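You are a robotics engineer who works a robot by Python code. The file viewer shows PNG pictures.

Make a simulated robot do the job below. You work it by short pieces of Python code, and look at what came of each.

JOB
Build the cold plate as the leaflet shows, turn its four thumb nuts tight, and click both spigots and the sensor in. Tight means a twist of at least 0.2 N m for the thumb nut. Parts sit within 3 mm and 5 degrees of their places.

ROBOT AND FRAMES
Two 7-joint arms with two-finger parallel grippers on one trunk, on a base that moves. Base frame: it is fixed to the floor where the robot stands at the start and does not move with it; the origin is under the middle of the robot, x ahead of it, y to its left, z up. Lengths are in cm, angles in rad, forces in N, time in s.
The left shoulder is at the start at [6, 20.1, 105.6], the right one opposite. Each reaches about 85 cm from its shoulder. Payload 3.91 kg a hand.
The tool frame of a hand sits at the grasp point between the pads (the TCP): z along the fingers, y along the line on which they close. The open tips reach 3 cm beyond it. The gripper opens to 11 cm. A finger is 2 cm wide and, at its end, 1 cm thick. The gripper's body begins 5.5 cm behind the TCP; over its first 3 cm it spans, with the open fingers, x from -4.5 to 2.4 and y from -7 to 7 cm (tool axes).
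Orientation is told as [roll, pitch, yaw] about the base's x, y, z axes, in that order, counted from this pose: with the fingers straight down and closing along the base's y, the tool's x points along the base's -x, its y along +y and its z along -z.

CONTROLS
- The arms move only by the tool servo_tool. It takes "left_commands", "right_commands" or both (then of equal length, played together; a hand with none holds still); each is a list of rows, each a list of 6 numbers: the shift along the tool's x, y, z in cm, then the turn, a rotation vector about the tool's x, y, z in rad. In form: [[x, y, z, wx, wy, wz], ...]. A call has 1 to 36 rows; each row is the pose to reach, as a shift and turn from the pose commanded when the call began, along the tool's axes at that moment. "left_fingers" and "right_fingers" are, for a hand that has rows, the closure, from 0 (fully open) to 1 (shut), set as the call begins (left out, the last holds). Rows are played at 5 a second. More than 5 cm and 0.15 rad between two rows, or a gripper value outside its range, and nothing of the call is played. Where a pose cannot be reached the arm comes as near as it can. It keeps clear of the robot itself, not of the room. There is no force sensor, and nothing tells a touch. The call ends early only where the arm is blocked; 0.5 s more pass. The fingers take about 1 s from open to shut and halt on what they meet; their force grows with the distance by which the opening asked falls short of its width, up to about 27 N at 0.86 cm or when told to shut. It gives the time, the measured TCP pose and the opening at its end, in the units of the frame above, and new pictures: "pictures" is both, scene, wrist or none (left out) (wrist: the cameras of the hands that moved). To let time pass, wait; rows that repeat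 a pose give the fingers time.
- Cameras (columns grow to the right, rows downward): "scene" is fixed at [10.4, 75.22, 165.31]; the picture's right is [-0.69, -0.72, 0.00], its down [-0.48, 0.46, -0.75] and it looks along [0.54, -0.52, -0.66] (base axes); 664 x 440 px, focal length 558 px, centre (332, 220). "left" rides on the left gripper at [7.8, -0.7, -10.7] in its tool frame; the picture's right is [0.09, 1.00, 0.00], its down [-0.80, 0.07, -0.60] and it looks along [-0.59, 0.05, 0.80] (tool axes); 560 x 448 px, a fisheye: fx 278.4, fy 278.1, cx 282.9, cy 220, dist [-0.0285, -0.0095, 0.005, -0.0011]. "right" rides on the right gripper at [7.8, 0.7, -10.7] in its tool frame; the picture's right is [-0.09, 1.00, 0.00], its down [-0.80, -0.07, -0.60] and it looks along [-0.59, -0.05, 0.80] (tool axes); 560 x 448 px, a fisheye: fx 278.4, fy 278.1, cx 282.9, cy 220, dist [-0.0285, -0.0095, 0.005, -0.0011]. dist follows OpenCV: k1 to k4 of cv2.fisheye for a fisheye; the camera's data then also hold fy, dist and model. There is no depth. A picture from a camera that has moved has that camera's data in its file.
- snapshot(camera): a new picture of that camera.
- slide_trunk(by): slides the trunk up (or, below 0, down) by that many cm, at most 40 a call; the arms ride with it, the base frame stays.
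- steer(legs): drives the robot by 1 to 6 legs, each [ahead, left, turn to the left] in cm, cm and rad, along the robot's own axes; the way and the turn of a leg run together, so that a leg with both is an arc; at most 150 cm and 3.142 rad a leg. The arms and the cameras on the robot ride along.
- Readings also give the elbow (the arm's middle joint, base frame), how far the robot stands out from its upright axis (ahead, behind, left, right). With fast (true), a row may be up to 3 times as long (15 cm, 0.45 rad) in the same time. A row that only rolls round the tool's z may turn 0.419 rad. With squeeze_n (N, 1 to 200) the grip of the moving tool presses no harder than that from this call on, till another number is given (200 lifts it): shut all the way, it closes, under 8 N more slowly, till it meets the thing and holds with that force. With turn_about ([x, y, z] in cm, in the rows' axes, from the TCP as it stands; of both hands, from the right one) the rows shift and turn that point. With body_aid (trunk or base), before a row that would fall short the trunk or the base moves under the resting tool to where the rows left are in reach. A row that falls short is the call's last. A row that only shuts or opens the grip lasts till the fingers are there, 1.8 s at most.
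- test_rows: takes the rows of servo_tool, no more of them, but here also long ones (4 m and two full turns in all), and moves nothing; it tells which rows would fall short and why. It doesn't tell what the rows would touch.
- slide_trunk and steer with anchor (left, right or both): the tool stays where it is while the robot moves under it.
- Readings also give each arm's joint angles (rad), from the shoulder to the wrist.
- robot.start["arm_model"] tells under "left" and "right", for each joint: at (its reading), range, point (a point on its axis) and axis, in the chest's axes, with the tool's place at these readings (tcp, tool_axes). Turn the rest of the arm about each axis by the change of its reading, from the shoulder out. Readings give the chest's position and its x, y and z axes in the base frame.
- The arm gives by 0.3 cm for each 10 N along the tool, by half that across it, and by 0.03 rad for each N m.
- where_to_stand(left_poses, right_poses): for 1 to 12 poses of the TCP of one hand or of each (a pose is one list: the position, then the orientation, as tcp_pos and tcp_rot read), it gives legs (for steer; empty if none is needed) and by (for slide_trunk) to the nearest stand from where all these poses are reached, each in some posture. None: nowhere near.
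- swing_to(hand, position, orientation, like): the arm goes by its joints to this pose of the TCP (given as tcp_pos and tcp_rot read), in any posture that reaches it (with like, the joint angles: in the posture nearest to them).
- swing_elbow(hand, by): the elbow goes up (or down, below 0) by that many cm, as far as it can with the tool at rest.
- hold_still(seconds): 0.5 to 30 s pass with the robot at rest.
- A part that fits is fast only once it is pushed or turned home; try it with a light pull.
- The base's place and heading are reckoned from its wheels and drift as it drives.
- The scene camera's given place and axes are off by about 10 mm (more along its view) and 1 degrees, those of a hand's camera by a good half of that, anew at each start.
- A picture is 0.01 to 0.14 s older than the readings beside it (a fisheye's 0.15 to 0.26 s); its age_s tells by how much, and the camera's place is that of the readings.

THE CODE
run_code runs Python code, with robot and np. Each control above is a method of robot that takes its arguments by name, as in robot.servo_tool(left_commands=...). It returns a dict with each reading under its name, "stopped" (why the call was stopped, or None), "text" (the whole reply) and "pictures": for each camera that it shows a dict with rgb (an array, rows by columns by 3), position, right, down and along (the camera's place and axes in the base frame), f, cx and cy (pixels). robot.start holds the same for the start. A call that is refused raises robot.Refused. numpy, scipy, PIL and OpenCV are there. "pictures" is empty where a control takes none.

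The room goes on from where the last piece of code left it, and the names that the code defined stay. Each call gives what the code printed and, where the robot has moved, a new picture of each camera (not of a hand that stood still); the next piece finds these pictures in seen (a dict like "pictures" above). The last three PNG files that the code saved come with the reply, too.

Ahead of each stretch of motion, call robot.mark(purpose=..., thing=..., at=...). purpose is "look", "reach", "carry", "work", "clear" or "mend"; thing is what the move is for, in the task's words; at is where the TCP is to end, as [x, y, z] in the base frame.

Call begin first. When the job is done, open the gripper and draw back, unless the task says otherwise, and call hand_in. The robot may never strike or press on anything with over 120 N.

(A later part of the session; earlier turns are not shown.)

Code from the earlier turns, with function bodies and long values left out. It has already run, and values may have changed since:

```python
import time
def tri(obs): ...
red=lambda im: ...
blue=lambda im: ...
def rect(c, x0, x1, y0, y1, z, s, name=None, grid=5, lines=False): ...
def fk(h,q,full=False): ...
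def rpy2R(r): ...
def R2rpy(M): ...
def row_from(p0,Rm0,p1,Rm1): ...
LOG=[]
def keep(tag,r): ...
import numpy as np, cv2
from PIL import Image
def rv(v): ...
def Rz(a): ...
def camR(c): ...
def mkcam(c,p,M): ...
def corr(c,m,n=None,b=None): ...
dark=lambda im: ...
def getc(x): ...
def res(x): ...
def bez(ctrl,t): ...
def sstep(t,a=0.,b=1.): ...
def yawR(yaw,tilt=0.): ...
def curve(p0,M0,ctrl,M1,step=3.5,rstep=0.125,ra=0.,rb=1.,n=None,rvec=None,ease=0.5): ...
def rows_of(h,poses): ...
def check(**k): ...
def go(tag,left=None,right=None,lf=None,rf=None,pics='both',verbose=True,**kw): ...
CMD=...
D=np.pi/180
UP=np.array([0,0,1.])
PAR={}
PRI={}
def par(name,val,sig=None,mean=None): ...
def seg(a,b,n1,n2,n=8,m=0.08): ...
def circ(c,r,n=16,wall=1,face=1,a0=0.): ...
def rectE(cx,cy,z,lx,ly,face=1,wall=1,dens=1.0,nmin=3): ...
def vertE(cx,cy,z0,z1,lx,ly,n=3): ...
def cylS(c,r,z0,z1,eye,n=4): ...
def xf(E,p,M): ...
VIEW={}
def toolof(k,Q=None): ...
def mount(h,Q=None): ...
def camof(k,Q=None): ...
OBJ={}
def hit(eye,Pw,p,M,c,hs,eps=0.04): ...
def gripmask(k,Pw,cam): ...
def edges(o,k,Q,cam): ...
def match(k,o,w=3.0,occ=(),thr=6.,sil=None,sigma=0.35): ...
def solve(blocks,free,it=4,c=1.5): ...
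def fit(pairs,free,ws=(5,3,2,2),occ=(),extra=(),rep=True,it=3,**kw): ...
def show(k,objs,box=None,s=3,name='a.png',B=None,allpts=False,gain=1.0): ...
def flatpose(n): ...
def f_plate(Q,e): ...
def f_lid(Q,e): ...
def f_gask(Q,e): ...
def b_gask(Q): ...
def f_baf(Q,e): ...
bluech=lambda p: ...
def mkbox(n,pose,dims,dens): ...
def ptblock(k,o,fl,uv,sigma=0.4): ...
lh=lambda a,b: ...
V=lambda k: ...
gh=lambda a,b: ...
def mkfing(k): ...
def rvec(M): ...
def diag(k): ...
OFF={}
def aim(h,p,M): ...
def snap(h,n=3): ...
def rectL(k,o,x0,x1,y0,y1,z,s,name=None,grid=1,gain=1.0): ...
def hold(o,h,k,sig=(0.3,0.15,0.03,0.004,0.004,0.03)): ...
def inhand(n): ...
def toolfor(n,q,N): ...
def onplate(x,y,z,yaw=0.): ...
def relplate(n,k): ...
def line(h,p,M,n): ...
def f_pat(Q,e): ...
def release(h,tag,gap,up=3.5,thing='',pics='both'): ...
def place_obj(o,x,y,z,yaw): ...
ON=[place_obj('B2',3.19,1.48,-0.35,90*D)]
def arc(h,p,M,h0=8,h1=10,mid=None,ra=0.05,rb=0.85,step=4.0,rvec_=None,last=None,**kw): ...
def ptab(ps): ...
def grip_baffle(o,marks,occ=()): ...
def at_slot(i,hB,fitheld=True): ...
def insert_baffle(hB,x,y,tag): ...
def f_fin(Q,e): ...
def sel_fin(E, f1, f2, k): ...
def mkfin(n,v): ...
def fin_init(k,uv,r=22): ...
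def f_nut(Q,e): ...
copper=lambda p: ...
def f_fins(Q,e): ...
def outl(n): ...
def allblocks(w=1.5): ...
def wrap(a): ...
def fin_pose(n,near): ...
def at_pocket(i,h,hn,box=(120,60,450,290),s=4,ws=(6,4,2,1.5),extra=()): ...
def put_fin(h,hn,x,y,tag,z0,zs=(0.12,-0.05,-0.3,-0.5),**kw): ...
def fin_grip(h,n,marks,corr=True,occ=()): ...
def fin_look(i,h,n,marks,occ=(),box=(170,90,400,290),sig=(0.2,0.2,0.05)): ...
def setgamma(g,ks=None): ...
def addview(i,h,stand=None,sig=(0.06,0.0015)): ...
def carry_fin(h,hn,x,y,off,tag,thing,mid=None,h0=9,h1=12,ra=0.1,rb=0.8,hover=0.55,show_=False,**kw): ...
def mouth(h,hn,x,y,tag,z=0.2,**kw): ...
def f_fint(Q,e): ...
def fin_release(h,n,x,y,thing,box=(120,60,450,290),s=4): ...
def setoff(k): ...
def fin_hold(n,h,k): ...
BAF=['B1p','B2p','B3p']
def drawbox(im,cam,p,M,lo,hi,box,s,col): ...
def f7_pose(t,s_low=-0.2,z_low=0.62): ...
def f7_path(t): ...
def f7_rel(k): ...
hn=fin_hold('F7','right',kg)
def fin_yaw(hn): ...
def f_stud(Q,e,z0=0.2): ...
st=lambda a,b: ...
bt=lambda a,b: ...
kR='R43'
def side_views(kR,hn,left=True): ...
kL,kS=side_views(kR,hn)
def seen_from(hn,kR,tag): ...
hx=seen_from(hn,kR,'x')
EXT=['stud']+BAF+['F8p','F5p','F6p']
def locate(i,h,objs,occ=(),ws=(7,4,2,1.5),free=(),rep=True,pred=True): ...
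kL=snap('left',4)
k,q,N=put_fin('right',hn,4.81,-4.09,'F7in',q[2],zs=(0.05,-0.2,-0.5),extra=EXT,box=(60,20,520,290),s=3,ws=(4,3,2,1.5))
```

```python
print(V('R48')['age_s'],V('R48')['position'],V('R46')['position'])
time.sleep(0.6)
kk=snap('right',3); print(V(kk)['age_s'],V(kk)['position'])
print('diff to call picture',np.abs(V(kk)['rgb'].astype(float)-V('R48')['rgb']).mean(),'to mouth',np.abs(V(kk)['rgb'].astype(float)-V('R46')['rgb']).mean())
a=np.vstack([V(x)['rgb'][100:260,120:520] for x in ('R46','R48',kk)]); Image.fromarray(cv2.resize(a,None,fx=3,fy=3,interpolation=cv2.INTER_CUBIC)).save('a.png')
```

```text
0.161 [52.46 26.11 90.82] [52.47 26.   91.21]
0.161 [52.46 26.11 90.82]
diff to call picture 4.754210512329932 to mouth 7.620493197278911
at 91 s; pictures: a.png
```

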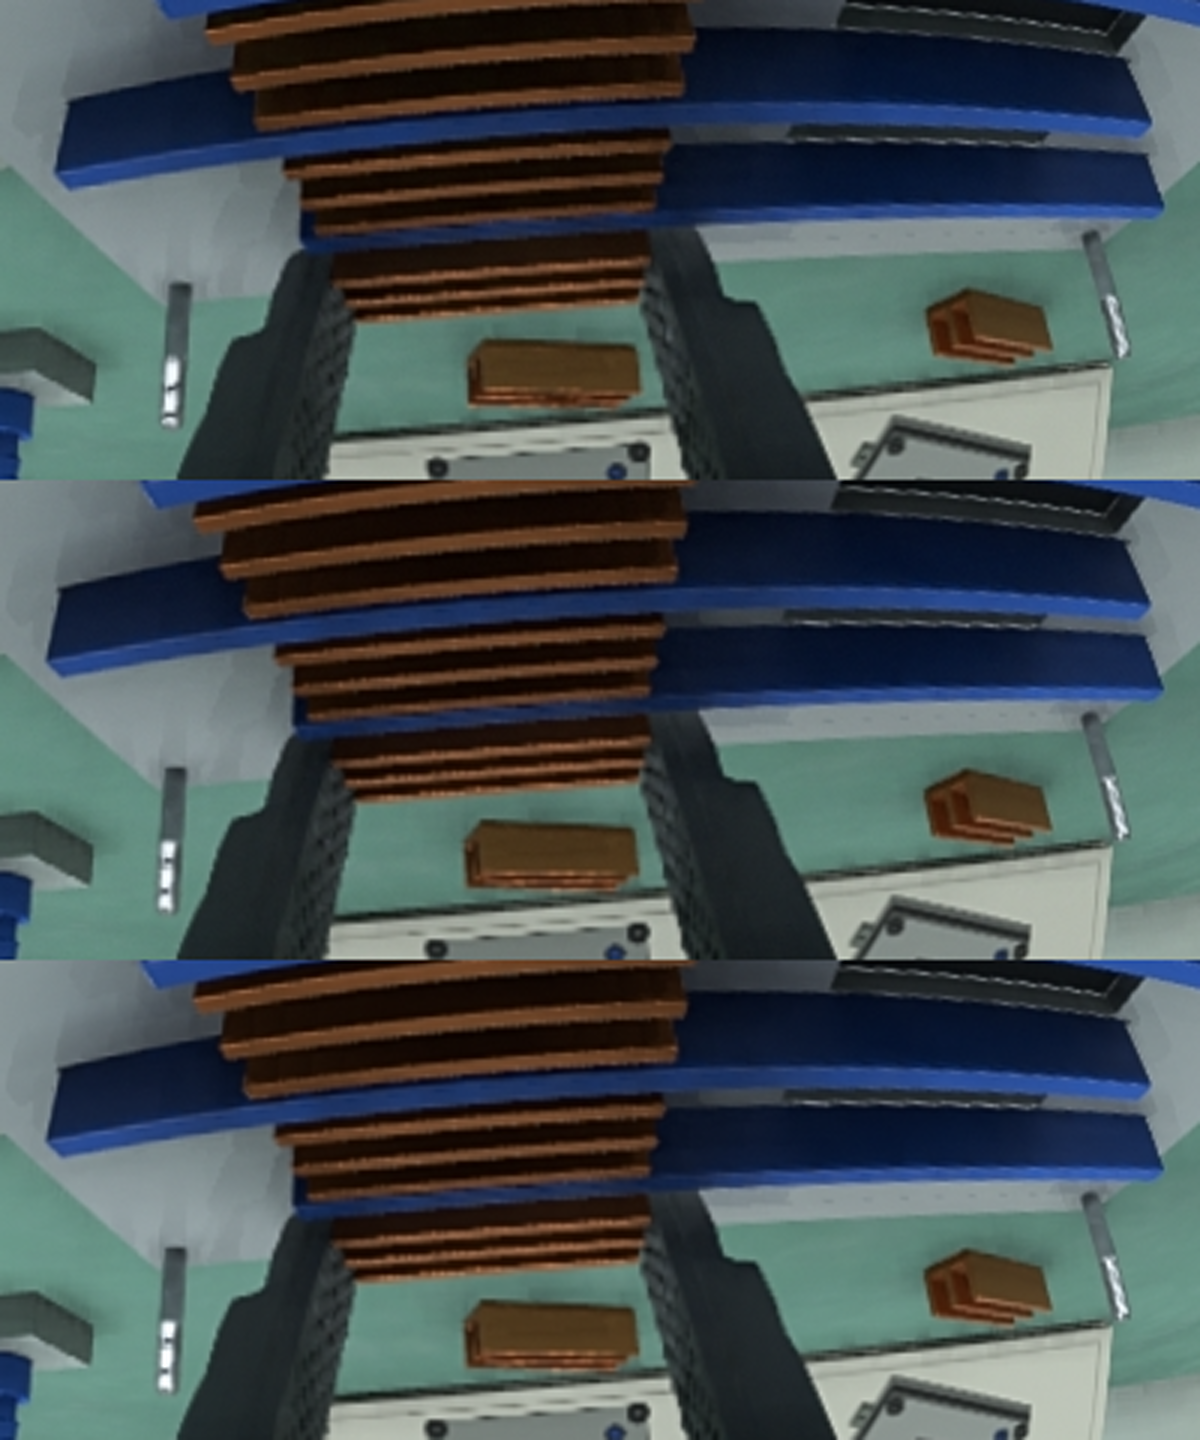

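```python
def rest(hs,tag='rest',t=0.5,n=2):
    r=robot.hold_still(seconds=t); pics={}
    for h in hs:
        ss=[robot.snapshot(camera=h)['pictures'][h] for _ in range(n)]
        c=dict(ss[-1]); c['rgb']=np.clip(np.mean([s['rgb'].astype(float) for s in ss],0)+0.5,0,255).astype(np.uint8); pics[h]=c
    r['pictures']=pics; i=keep(tag,r); LOG[i]['cmd']={h:(CMD[h][0].copy(),CMD[h][1].copy()) for h in CMD}; return i
i=rest(['right']); print(LOG[i]['r']['right_tcp_pos'],LOG[i]['pics']['right']['position'],LOG[i]['r']['clock'])
a=np.vstack([V('R46')['rgb'][100:260,120:520],V('R48')['rgb'][100:260,120:520],LOG[i]['pics']['right']['rgb'][100:260,120:520]]); Image.fromarray(cv2.resize(a,None,fx=3,fy=3,interpolation=cv2.INTER_CUBIC)).save('a.png')
```

```text
[64.93, 24.43, 86.61] [52.46 26.11 90.82] 91.7
at 92 s; pictures: scene, a.png
```

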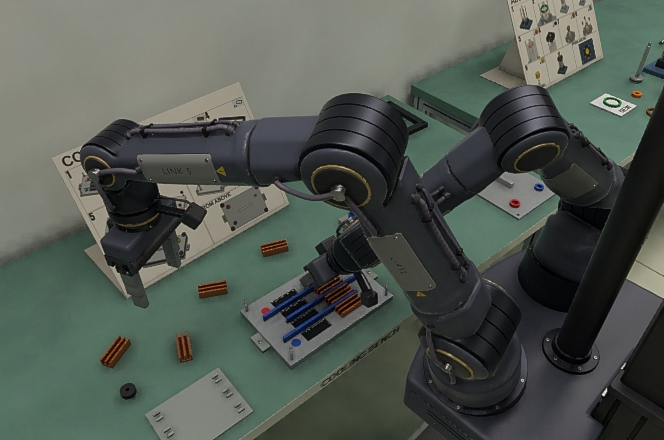

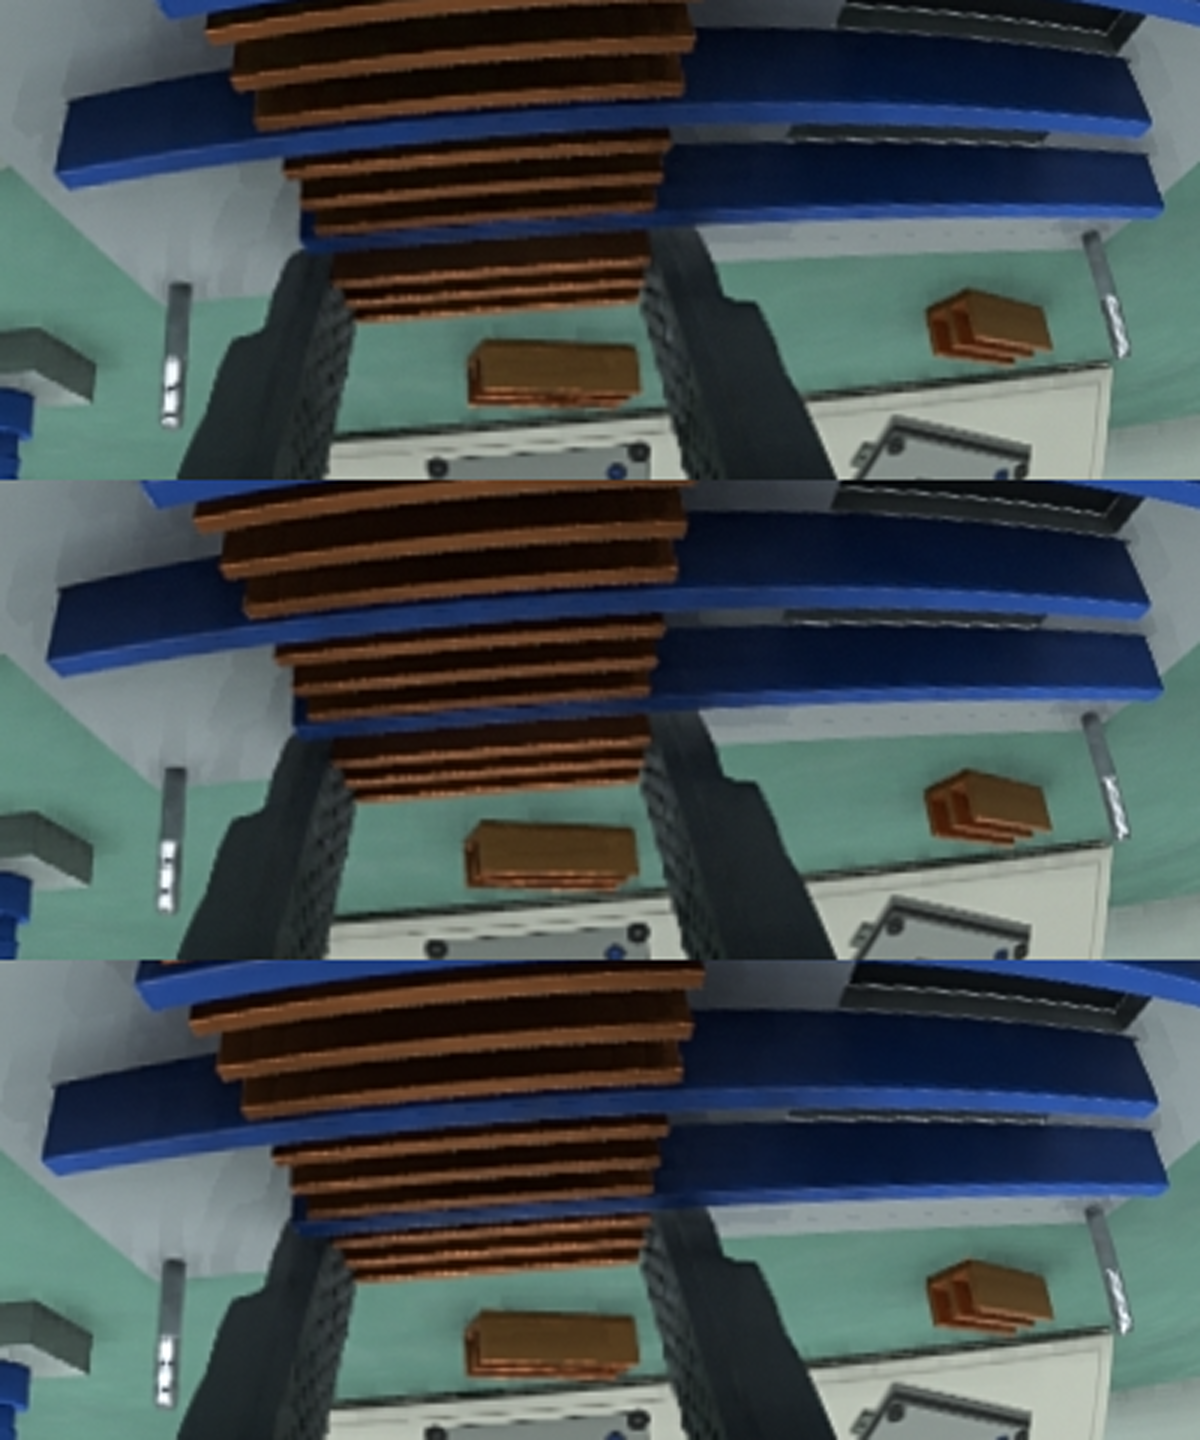

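```python
VIEW['R48'].pop('objs')
k,q,N=at_pocket(i,'right',hn,extra=EXT,box=(60,20,520,290),s=3,ws=(5,3,2,1.5))
_go=go
def go(tag,left=None,right=None,settle=True,**kw):
    if settle:
        left=left+[left[-1]] if left else None; right=right+[right[-1]] if right else None
    return _go(tag,left=left,right=right,**kw)
```

```text
R50 plate:32/0.19 pat:31/0.25 stud:30/0.76 B1p:48/0.14 B2p:41/0.44 B3p:54/0.37 F8p:59/0.49 F5p:54/0.42 F6p:54/0.25
R50 true- cam [-0.01 -0.13 -0.1 ] [-1.1  3.4 -1.4] | read [-0.06 -0.09 -0.07] [-0.6  2.1 -4. ] | cmd [-0.17 -0.04  0.16] [-2.8 -1.9 -3.1]
R50 F7h:53/0.37 F7hs:16/0.34
inhand [ 1.117 -0.01   3.68  -0.    -0.003 -0.001]
on plate [ 4.823 -4.062 -0.428] [-0.002 -0.003 -0.003]
at 92 s; pictures: a.png
```

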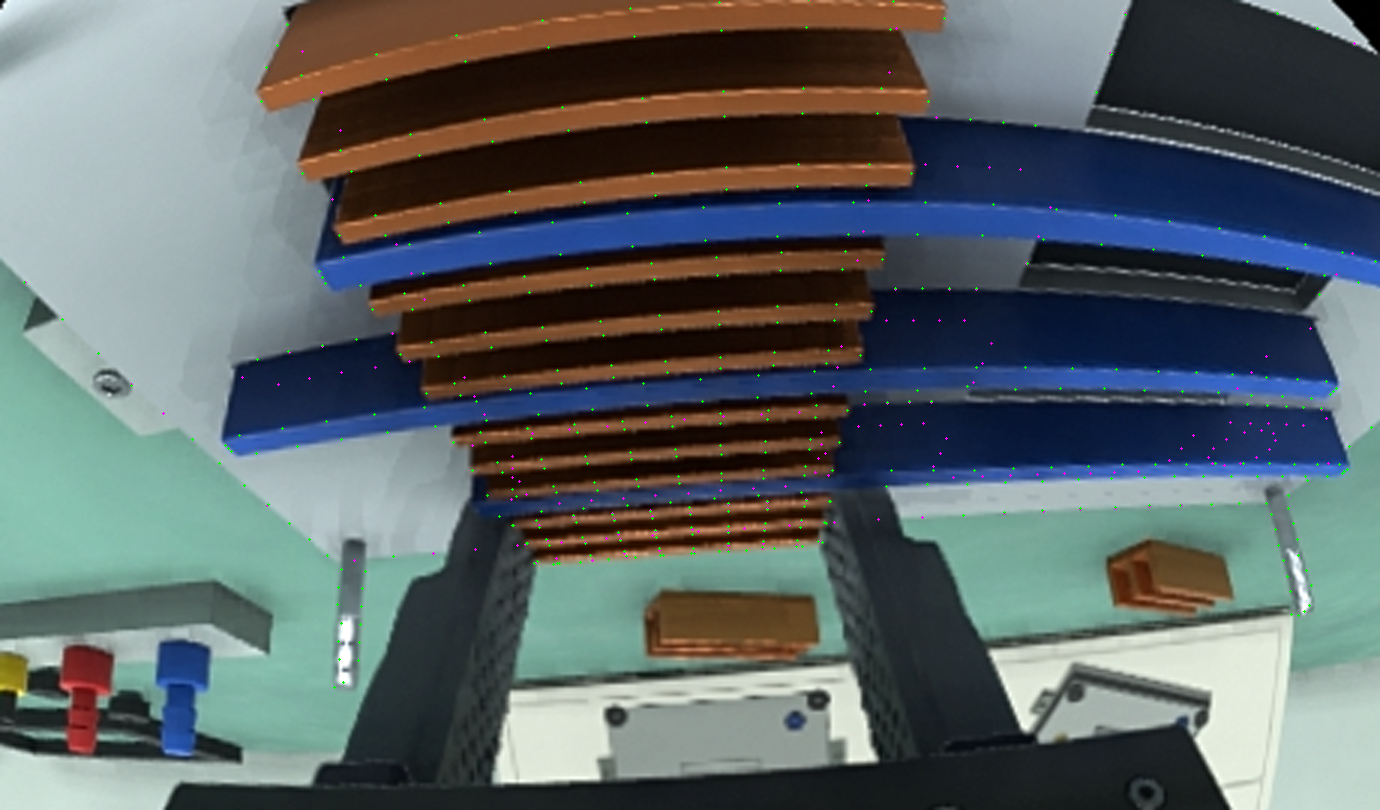

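```python
def fin_release(h,n,x,y,thing,box=(120,60,450,290),s=4,extra=()):
    p0,M0=CMD[h]; robot.mark(purpose='clear',thing=thing,at=[float(v) for v in p0+UP*3])
    i=go(n+'rel',**{h:[(p0,M0)]+[(p0+UP*z,M0) for z in (0.8,2.0,2.8,3.0)],h[0]+'f':6.8})
    pn=place_obj(n,x,y,-0.38,90*D); OBJ[pn]['fn']=f_fint; OBJ[pn].pop('nogrip',None); PRI[pn]=(PRI[pn][0],np.array([.15,.15,.2,.05,.05,.05])); ON.append(pn)
    k,B,sd=locate(i,h,['plate','pat']+list(extra),occ=ON,ws=(5,3,2,1.5))
    B2_,sd=fit([(k,pn)],[pn],ws=(3,2,1.5),occ=ON); print(pn,PAR[pn],sd[pn])
    show(k,['plate','pat',pn],box,s,'a.png',B=B+B2_,gain=1.2); return k
k=fin_release('right','F7',4.8,-4.1,'fin block 4',box=(60,0,520,290),s=3,extra=EXT)
def gask_pose(z):
    g=PAR['gask']; d=PAR['gaskD']; return np.array([g[0],g[1],PAR['zt'][0]+z])+Rz(g[2])@[-(d[0]+d[3])/4,0,0],yawR(g[2]+90*D)
OFF['right']=(np.array([-0.03,0.05,0.08]),rv([0,0,0.001]))
p,M=aim('right',*gask_pose(10)); p0,M0=CMD['right']
pr=curve(p0,M0,[p0+UP*9,np.array([76,0,100]),p+[-3,3,5],p],M,step=4,ra=0.08,rb=0.95)
setoff('L2'); print(OFF['left'][0])
pL,ML=aim('left',*fin_pose('F1',0.45)); top=pL+UP*2.5; p0,M0=CMD['left']
pl=curve(p0,M0,[top+[-3,-2,12],top+UP*4,top],ML,step=2.5)+[(pL+UP*z,ML) for z in (1.3,0.4,0)]
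print(len(pr),len(pl)); ptab(pr); ptab(pl); print(check(right=pr),check(left=pl))
```

```text
51 F7rel right n 6 tcp [64.9  24.29 89.5 ] rot [ 0.003 -0.623 -0.077] err [-0.134 -0.095  0.122] [-0.001  0.001 -0.003] gap 6.77 q [-1.367, 1.136, -0.522, 1.709, -0.599, 0.464, 1.635] zc 105.58
R51 plate:45/0.12 pat:41/0.15 stud:32/0.49 B1p:50/0.12 B2p:51/0.24 B3p:54/0.21 F8p:37/0.26 F5p:54/0.32 F6p:54/0.18
R51 true- cam [-0.02  0.03  0.03] [ 1.   1.3 -0.7] | read [-0.04  0.18 -0.19] [0.9 0.7 0.4] | cmd [-0.17  0.09 -0.06] [-0.1  1.6 -2.1]
R51 F7p:54/0.17
F7p [ 4.809 -4.042 -0.413  0.007  0.003  0.01 ] [0.051 0.013 0.029 0.008 0.005 0.012]
[-0.24  -0.116  0.035]
18 14
[[ 65.402  23.569  91.885   0.004  -0.624  -0.075]
 [ 66.363  21.452  93.806  -0.001  -0.619  -0.06 ]
 [ 67.621  18.698  95.147  -0.023  -0.599   0.012]
 [ 69.051  15.586  96.105  -0.049  -0.569   0.105]
 [ 70.603  12.231  96.787  -0.076  -0.53    0.218]
 [ 72.175   8.854  97.235  -0.1    -0.482   0.34 ]
 [ 73.689   5.627  97.497  -0.117  -0.431   0.462]
 [ 75.17    2.491  97.625  -0.127  -0.377   0.583]
 [ 76.64   -0.594  97.643  -0.13   -0.322   0.702]
 [ 78.113  -3.661  97.562  -0.127  -0.267   0.819]
 [ 79.607  -6.736  97.386  -0.116  -0.214   0.933]
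 [ 81.139  -9.853  97.106  -0.101  -0.163   1.045]
 [ 82.738 -13.054  96.701  -0.08   -0.115   1.153]
 [ 84.413 -16.336  96.141  -0.056  -0.072   1.255]
 [ 86.036 -19.422  95.436  -0.033  -0.039   1.34 ]
 [ 87.579 -22.224  94.563  -0.013  -0.015   1.406]
 [ 89.025 -24.646  93.453   0.     -0.      1.449]
 [ 90.327 -26.412  91.894   0.     -0.      1.449]]
[[ 69.137  55.71  105.991   0.      0.      0.437]
 [ 70.428  56.517 104.747   0.      0.      0.439]
 [ 71.807  57.384 103.281   0.      0.      0.441]
 [ 73.21   58.268 101.614   0.      0.      0.444]
 [ 74.573  59.132  99.774   0.      0.      0.447]
 [ 75.838  59.938  97.799   0.      0.      0.45 ]
 [ 76.952  60.652  95.739   0.      0.      0.453]
 [ 77.869  61.244  93.657   0.      0.      0.456]
 [ 78.552  61.689  91.624   0.      0.001   0.458]
 [ 78.975  61.966  89.725   0.      0.001   0.459]
 [ 79.118  62.061  88.059   0.      0.001   0.46 ]
 [ 79.118  62.061  86.859   0.      0.001   0.46 ]
 [ 79.118  62.061  85.959   0.      0.001   0.46 ]
 [ 79.118  62.061  85.559   0.      0.001   0.46 ]]
every row is in reach every row is in reach
at 93 s; pictures: scene, right, a.png
```

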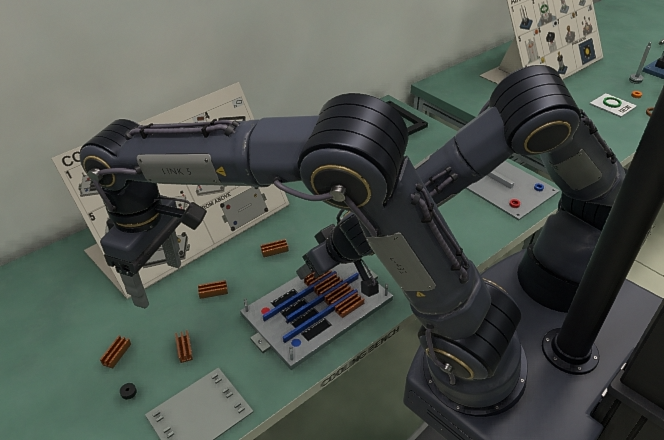

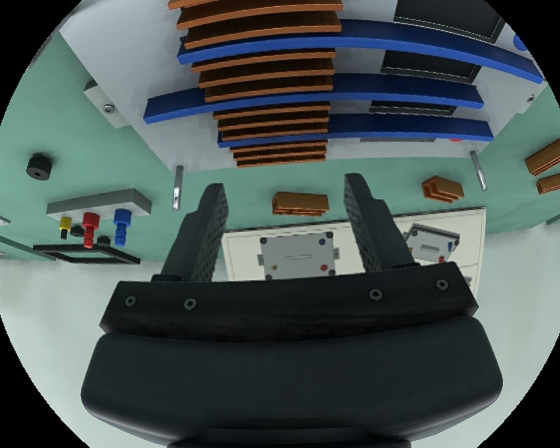

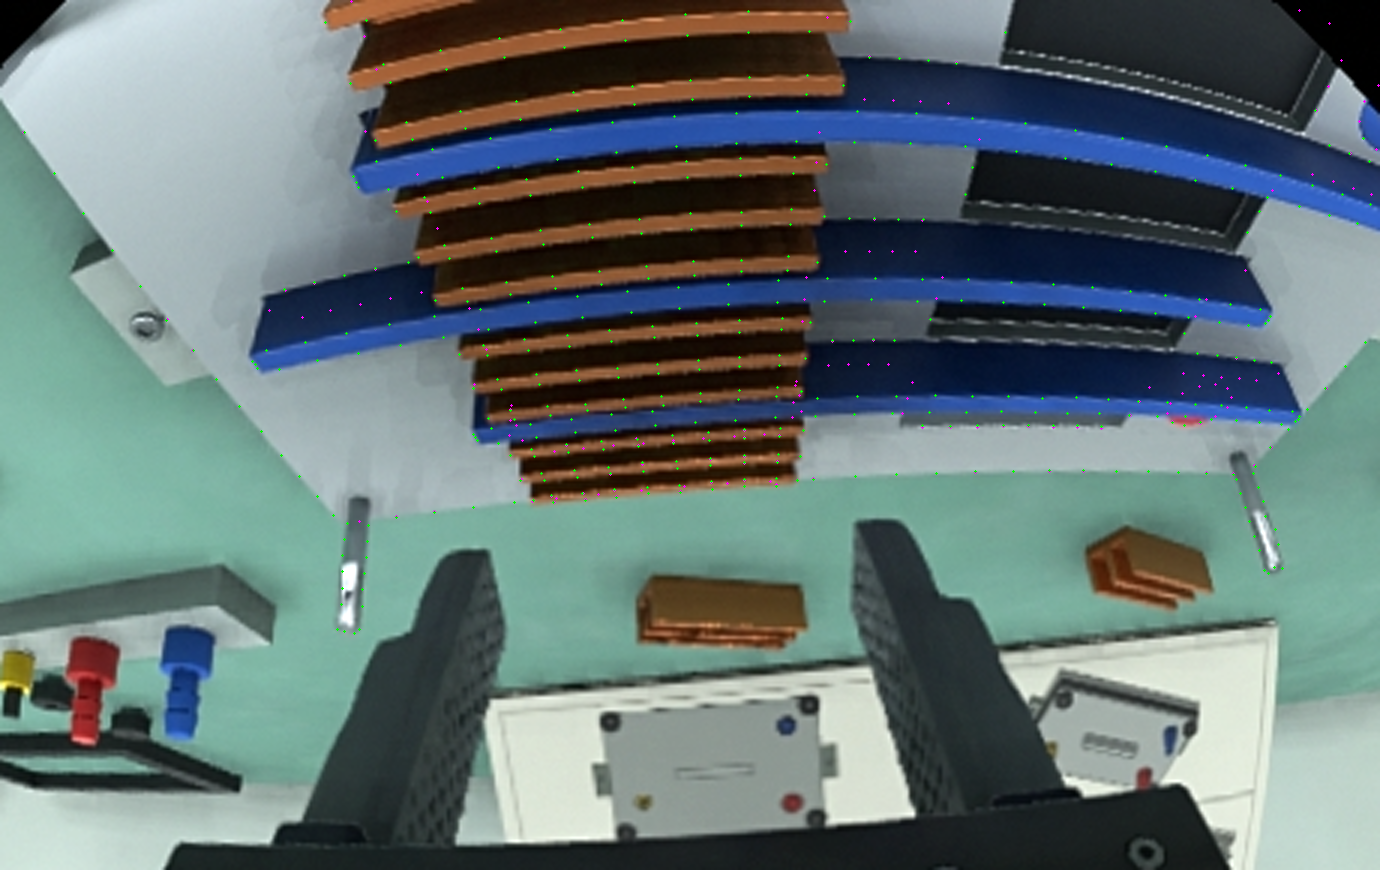

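```python
p0,M0=CMD['left']; pL=pL+UP*0.15; top=pL+UP*2.5
pl=curve(p0,M0,[top+[-3,-2,12],top+UP*4,top],ML,n=15)+[(pL+UP*z,ML) for z in (1.3,0.4,0)]
robot.mark(purpose='reach',thing='fin block 5 (right hand makes room, toward the gasket)',at=[float(v) for v in pL])
i=go('F1down',left=pl,right=pr,lf=6.8,rf=3.2)
iG=i
k=fin_look(i,'left','F1',['N1','F2s'])
kG,B,sd=locate(iG,'right',['gask','N3','N4','lid','hold'],ws=(5,3,2,1.5))
show(kG,['gask','N3','N4','lid','hold'],name='b.png',s=2,B=B);
```

```text
52 F1down left n 19 tcp [79.02 62.12 85.78] rot [0.001 0.002 0.463] err [-0.098  0.059  0.071] [0.    0.002 0.003] gap 6.77 q [0.447, 0.96, -0.264, 0.873, -0.084, 1.129, -0.093] zc 105.68
52 F1down right n 19 tcp [ 90.09 -26.5   91.88] rot [-0.001  0.     1.452] err [-0.237 -0.088 -0.014] [-0.    -0.001  0.003] gap 3.17 q [0.257, 1.089, 0.175, 0.609, -0.506, 1.401, -1.553] zc 105.68
L52 N1:32/0.25 F2s:12/0.16 F1s:32/0.21 F1:68/0.29
L52 true- cam [0.02 0.06 0.04] [-1.6 -1.2  2.1] | read [0.01 0.02 0.01] [ 1.6 -3.9  3.9] | cmd [-0.09  0.08  0.09] [ 1.7 -2.3  6.4]
fin in tool [ 0.192 -0.083  3.819] yaw off 0.0067 sd z 0.013
R52 gask:89/0.16 N3:2/2.04 lid:37/0.13
R52 true- cam [-0.1  -0.1  -0.07] [-0.9  1.6  1.8] | read [ 0.   -0.05 -0.01] [1.8 1.9 0.2] | cmd [-0.23 -0.14 -0.02] [1.6 0.9 3.2]
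at 98 s; pictures: scene, right, left, a.png, b.png
```

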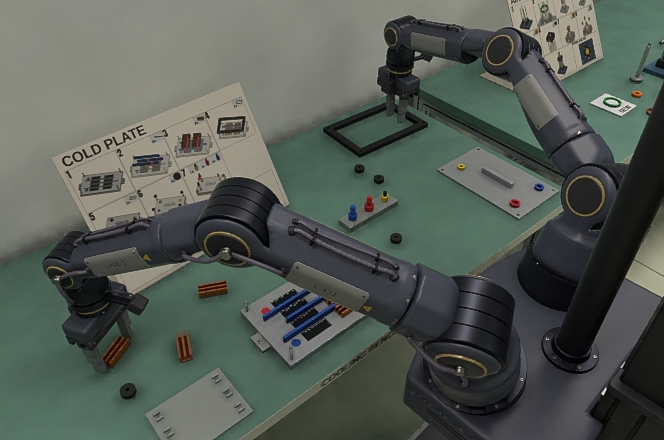

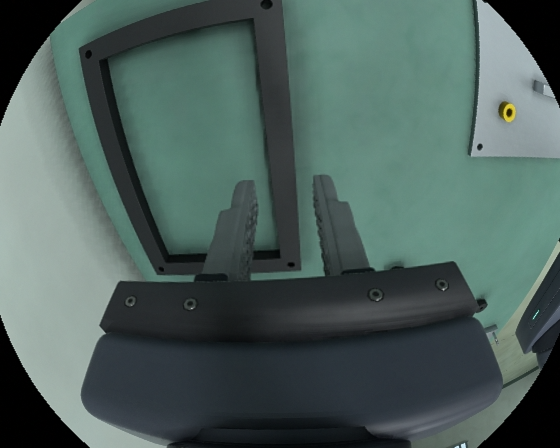

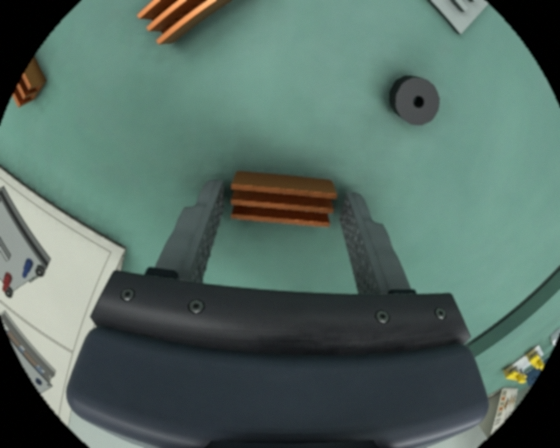

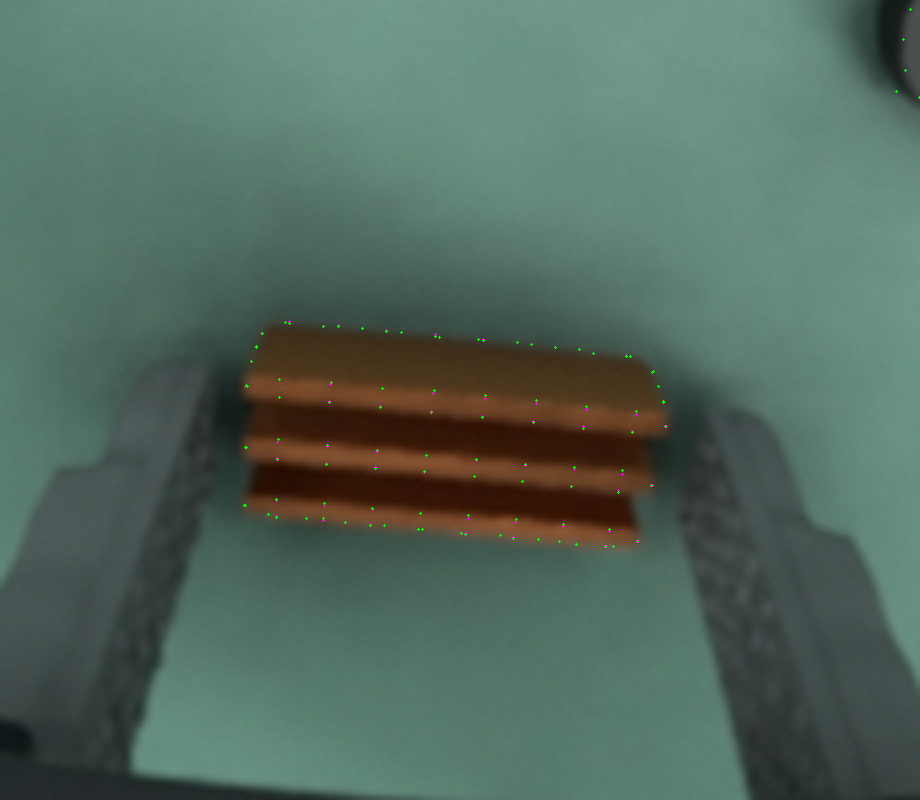

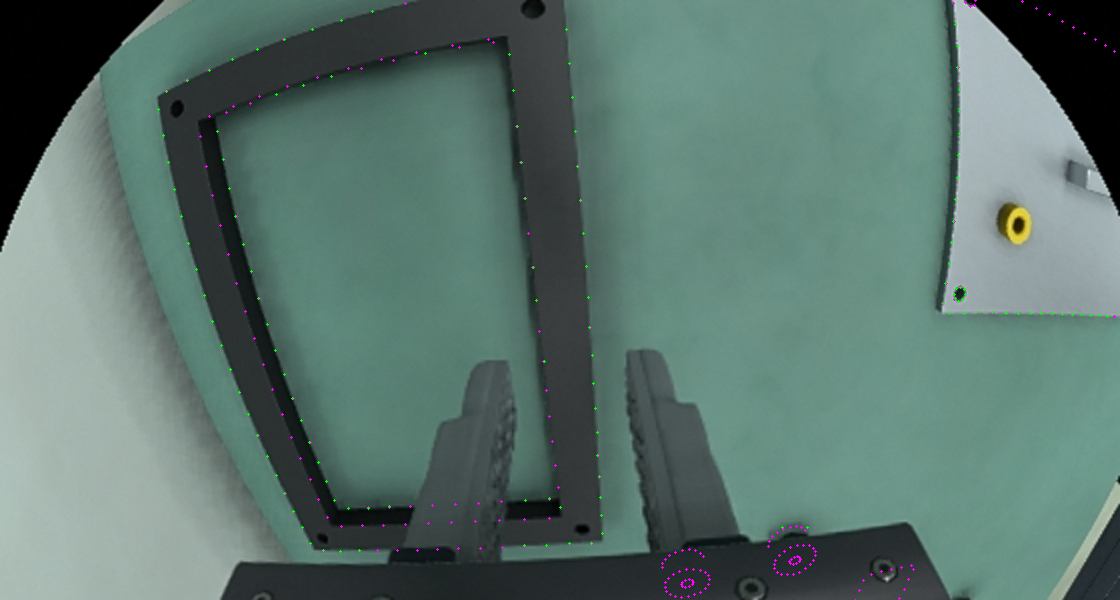

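```python
def fin_pose(n,near):
    f=PAR[n]; y=f[2]+np.pi/2
    if abs(wrap(y-near))>np.pi/2: y+=np.pi
    y=near+wrap(y-near)
    return np.array([f[0],f[1],PAR['zt'][0]+3.68]),yawR(y)
def fin_grip(h,n,marks,occ=()):
    p,M=aim(h,*fin_pose(n,R2rpy(CMD[h][1])[2])); print('corr',p-CMD[h][0])
    i=go(n+'grip',**{h:[(p,M)],h[0]+'f':0},pics='wrist')
    return fin_look(i,h,n,marks,occ)
kg=fin_grip('left','F1',['N1','F2s'])
hn=fin_hold('F1','left',kg)
EXT=['stud']+BAF+['F8p','F5p','F6p','F7p']
if abs(LOG[-1]['r']['left_finger_gap']-5.59)<0.1:
    LO=(np.array([-0.2,0.0,0.08]),rv([0,0,0.004]))
    k,q,N=carry_fin('left',hn,-4.9,4.1,LO,'F1carry','fin block 5 to its pocket',h0=12,h1=12,ra=0.1,hover=0.5,show_=True,extra=EXT)
```

```text
corr [-0.128 -0.154 -0.14 ]
53 F1grip left n 2 tcp [79.   61.98 85.6 ] rot [0.002 0.003 0.457] err [0.01  0.073 0.031] [0.001 0.003 0.003] gap 5.57 q [0.447, 0.958, -0.264, 0.88, -0.086, 1.127, -0.098] zc 105.68
L53 N1:34/0.23 F2s:14/0.19 F1s:32/0.38 F1:67/0.36
L53 true- cam [0.1  0.02 0.05] [ 0.2 -2.2  2.6] | read [-0.04  0.02  0.03] [ 0.8 -3.1  2.3] | cmd [-0.03  0.09  0.06] [ 1.9 -0.5  5.6]
fin in tool [ 0.067 -0.008  3.658] yaw off 0.0007 sd z 0.013
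[[78.56  61.336 88.211 -0.     0.001  0.454]
 [77.273 59.627 90.586 -0.     0.001  0.437]
 [75.43  57.181 92.418 -0.     0.001  0.386]
 [73.268 54.31  93.778  0.     0.001  0.316]
 [70.918 51.191 94.745  0.     0.     0.231]
 [68.471 47.943 95.362  0.001  0.     0.141]
 [66.002 44.665 95.643  0.001  0.     0.055]
 [63.582 41.451 95.577  0.001 -0.    -0.018]
 [61.286 38.404 95.116  0.001 -0.    -0.069]
 [59.223 35.665 94.125  0.001 -0.    -0.078]
 [57.681 33.618 92.248  0.001 -0.    -0.078]
 [57.293 33.103 89.608  0.001 -0.    -0.078]
 [57.293 33.103 88.608  0.001 -0.    -0.078]
 [57.293 33.103 87.808  0.001 -0.    -0.078]
 [57.293 33.103 87.408  0.001 -0.    -0.078]]
every row is in reach
54 F1carry left n 16 tcp [57.32 33.04 87.47] rot [-0.002  0.002 -0.076] err [ 0.027 -0.063  0.062] [-0.003  0.002  0.002] gap 5.57 q [-0.113, 0.401, -0.244, 2.269, -0.543, 0.504, 0.29] zc 105.54
L54 plate:50/0.13 pat:24/0.18 stud:32/0.28 B1p:22/0.19 B3p:43/0.28 F8p:56/0.21 F5p:42/0.24 F6p:25/0.52
L54 true- cam [ 0.06 -0.06  0.18] [-0.5  0.1 -0.1] | read [-0.    0.01  0.06] [ 0.9  0.2 -1.6] | cmd [ 0.02 -0.05  0.12] [-2.3  2.6  0.2]
L54 F1h:64/0.29 F1hs:31/0.45
inhand [ 0.034 -0.002  3.693  0.    -0.002  0.   ]
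on plate [-4.648  4.059  0.507] [-0.003  0.001 -0.004]
at 102 s; pictures: scene, left, a.png
```

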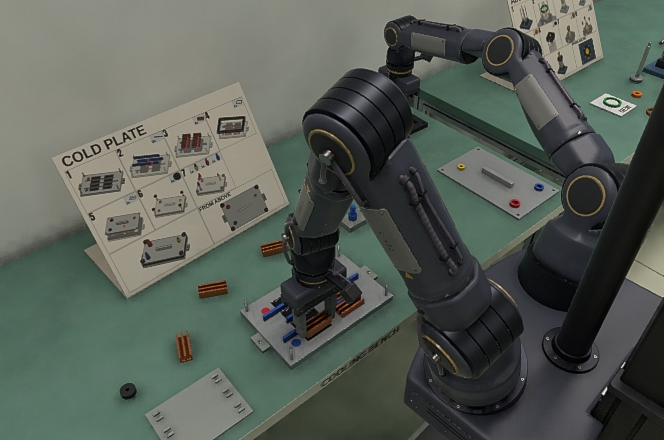

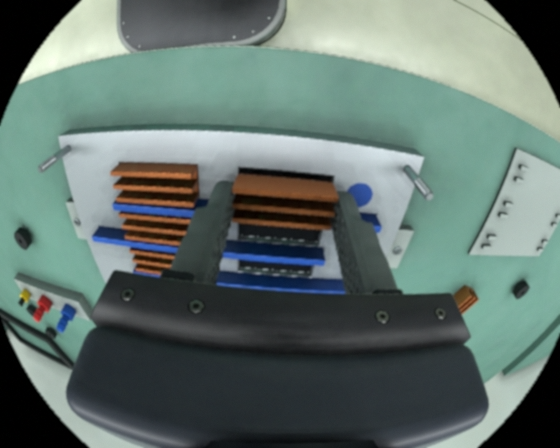

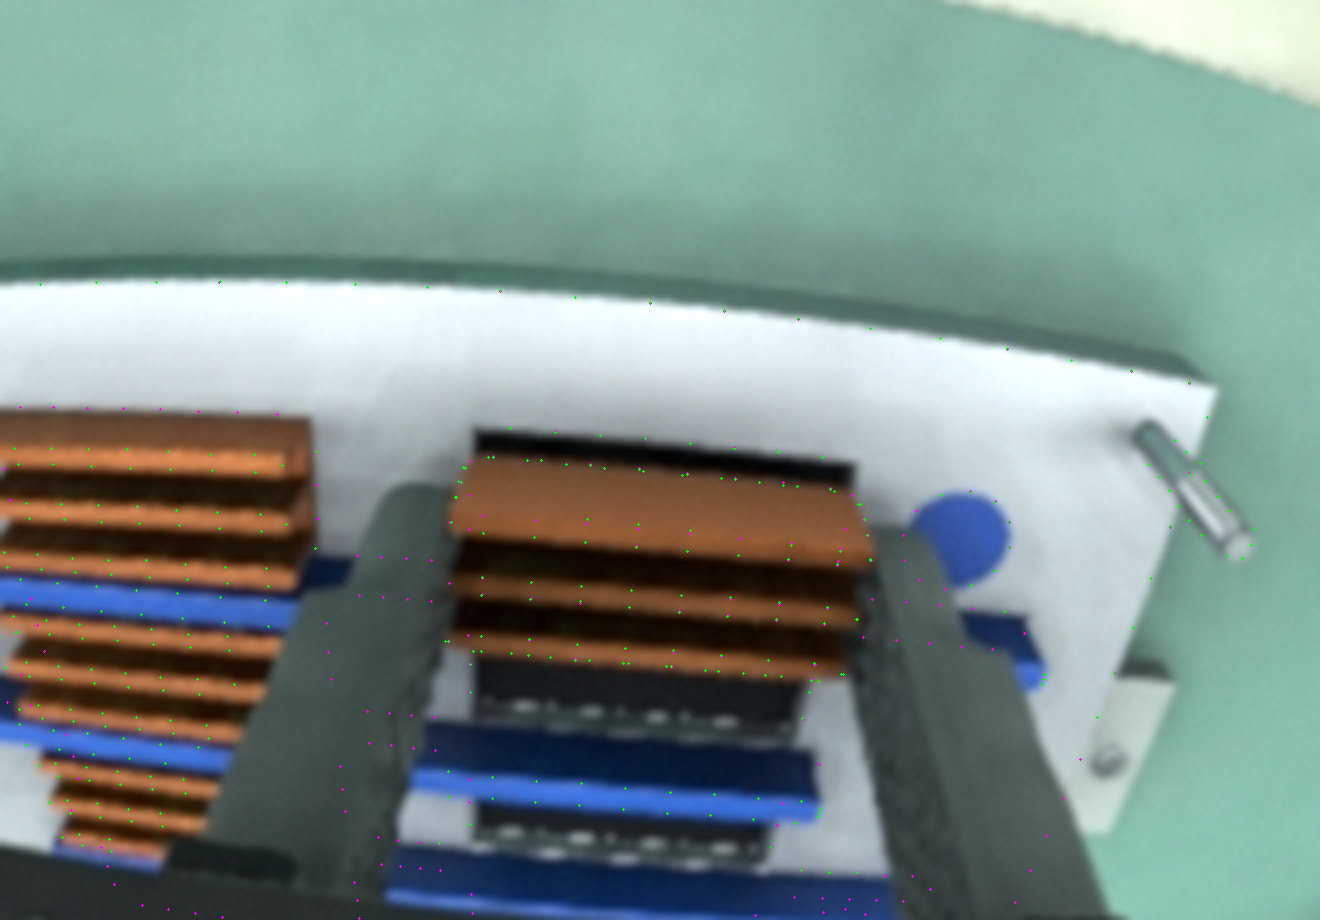

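```python
k,q,N=put_fin('left',hn,-4.8,4.1,'F1in',q[2],zs=(0.3,0.12,-0.15,-0.5),extra=EXT)
```

```text
55 F1in left n 5 tcp [57.14 32.99 86.95] rot [ 0.001  0.009 -0.08 ] err [-0.    -0.155  0.549] [-0.001  0.009 -0.006] gap 5.58 q [-0.112, 0.419, -0.25, 2.271, -0.548, 0.49, 0.293] zc 105.57
L55 plate:49/0.15 pat:16/0.12 stud:32/0.37 B1p:25/0.16 B3p:43/0.23 F8p:56/0.28 F5p:40/0.28 F6p:15/0.38
L55 true- cam [-0.01 -0.09  0.02] [-0.2  0.1 -0.7] | read [-0.08  0.05  0.06] [-0.3 -0.9  1.3] | cmd [-0.08 -0.11  0.61] [-1.1  7.6 -4.8]
L55 F1h:65/0.29 F1hs:31/0.23
inhand [ 0.048  0.     3.69   0.001 -0.001 -0.001]
on plate [-4.94   4.04  -0.007] [-0.001  0.008 -0.004]
at 103 s; pictures: scene, left, a.png
```

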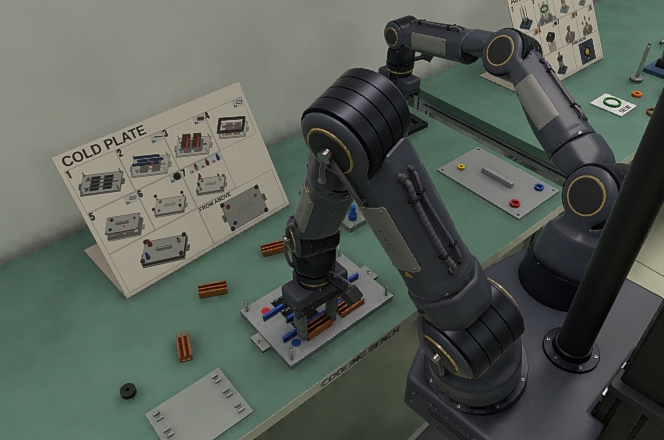

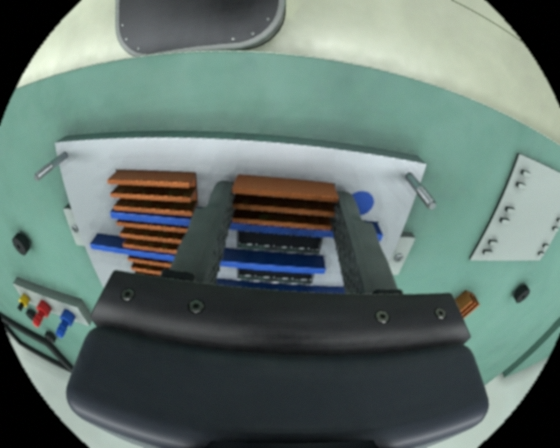

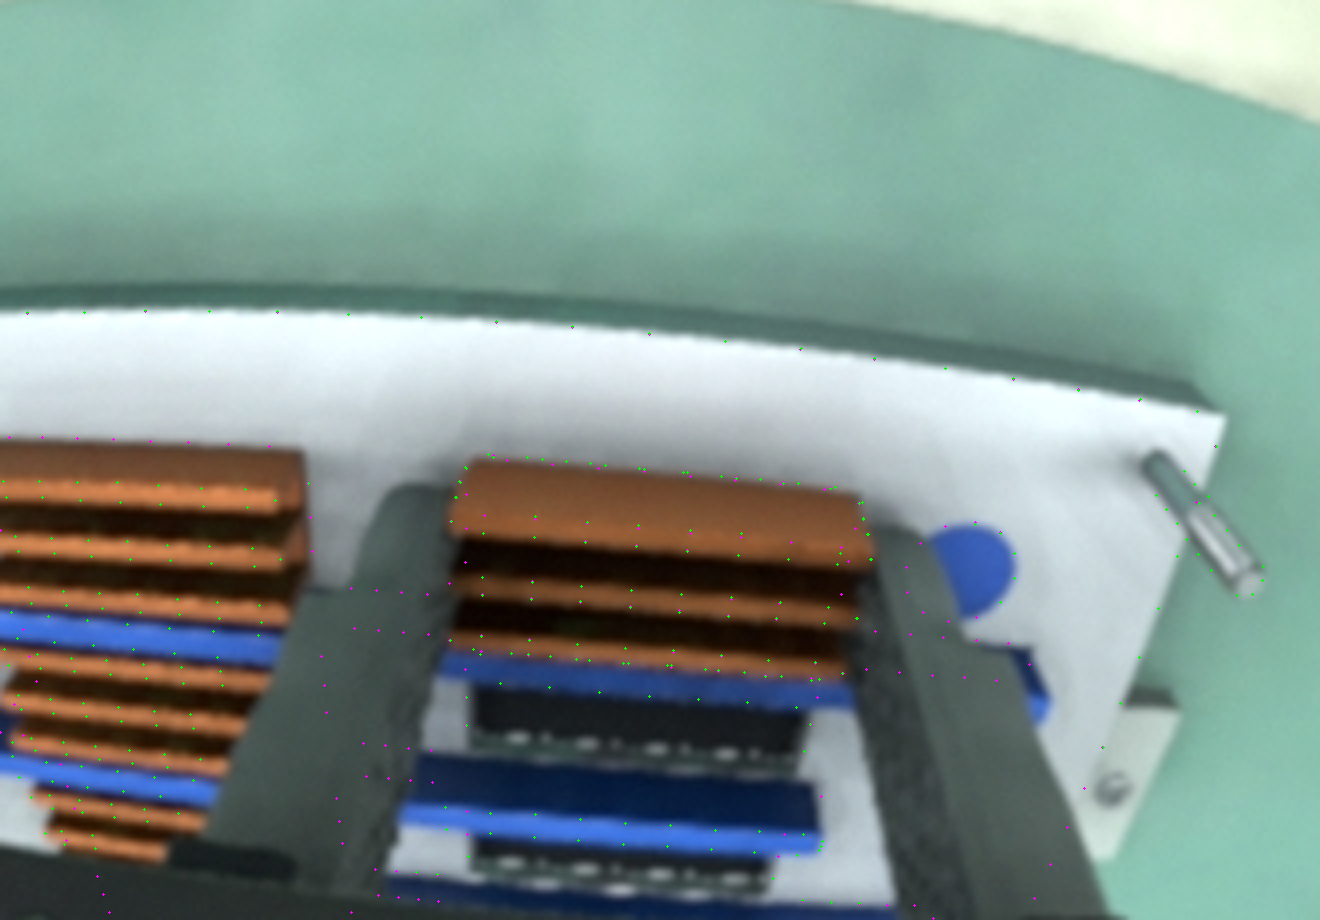

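```python
def reseat(h,hn,x,y,tag,zoff,**kw):
    o,Rr=OFF[h]; OFF[h]=(np.array([o[0],o[1],zoff]),rv([0,0,rvec(Rr)[2]]))
    robot.mark(purpose='mend',thing='fin block, off the rim and into its pocket',at=[float(v) for v in CMD[h][0]])
    ps=[aim(h,*toolfor(hn,*onplate(x,y,z,fin_yaw(hn)))) for z in (0.0,-0.2,-0.5)]
    i=go(tag,**{h:ps}); return at_pocket(i,h,hn,**kw)
k,q,N=reseat('left',hn,-4.81,4.1,'F1in2',0.12,extra=EXT)
```

```text
56 F1in2 left n 4 tcp [57.12 33.07 86.62] rot [ 0.003 -0.001 -0.069] err [-0.126 -0.124  0.22 ] [ 0.001 -0.001  0.001] gap 5.57 q [-0.117, 0.428, -0.265, 2.281, -0.564, 0.457, 0.312] zc 105.63
L56 plate:49/0.16 pat:23/0.12 stud:32/0.39 B1p:33/0.27 B3p:44/0.17 F8p:56/0.24 F5p:42/0.26 F6p:17/0.49
L56 true- cam [-0.02  0.06  0.23] [ 3.6  2.8 -3.6] | read [0.04 0.05 0.07] [-0.8 -2.2 -2.3] | cmd [-0.09 -0.08  0.29] [ 0.1 -3.7 -1.7]
L56 F1h:63/0.29 F1hs:31/0.61
inhand [ 0.025  0.012  3.7    0.    -0.001 -0.001]
on plate [-4.78   4.143 -0.34 ] [ 0.001 -0.004  0.004]
at 104 s; pictures: scene, left, a.png
```

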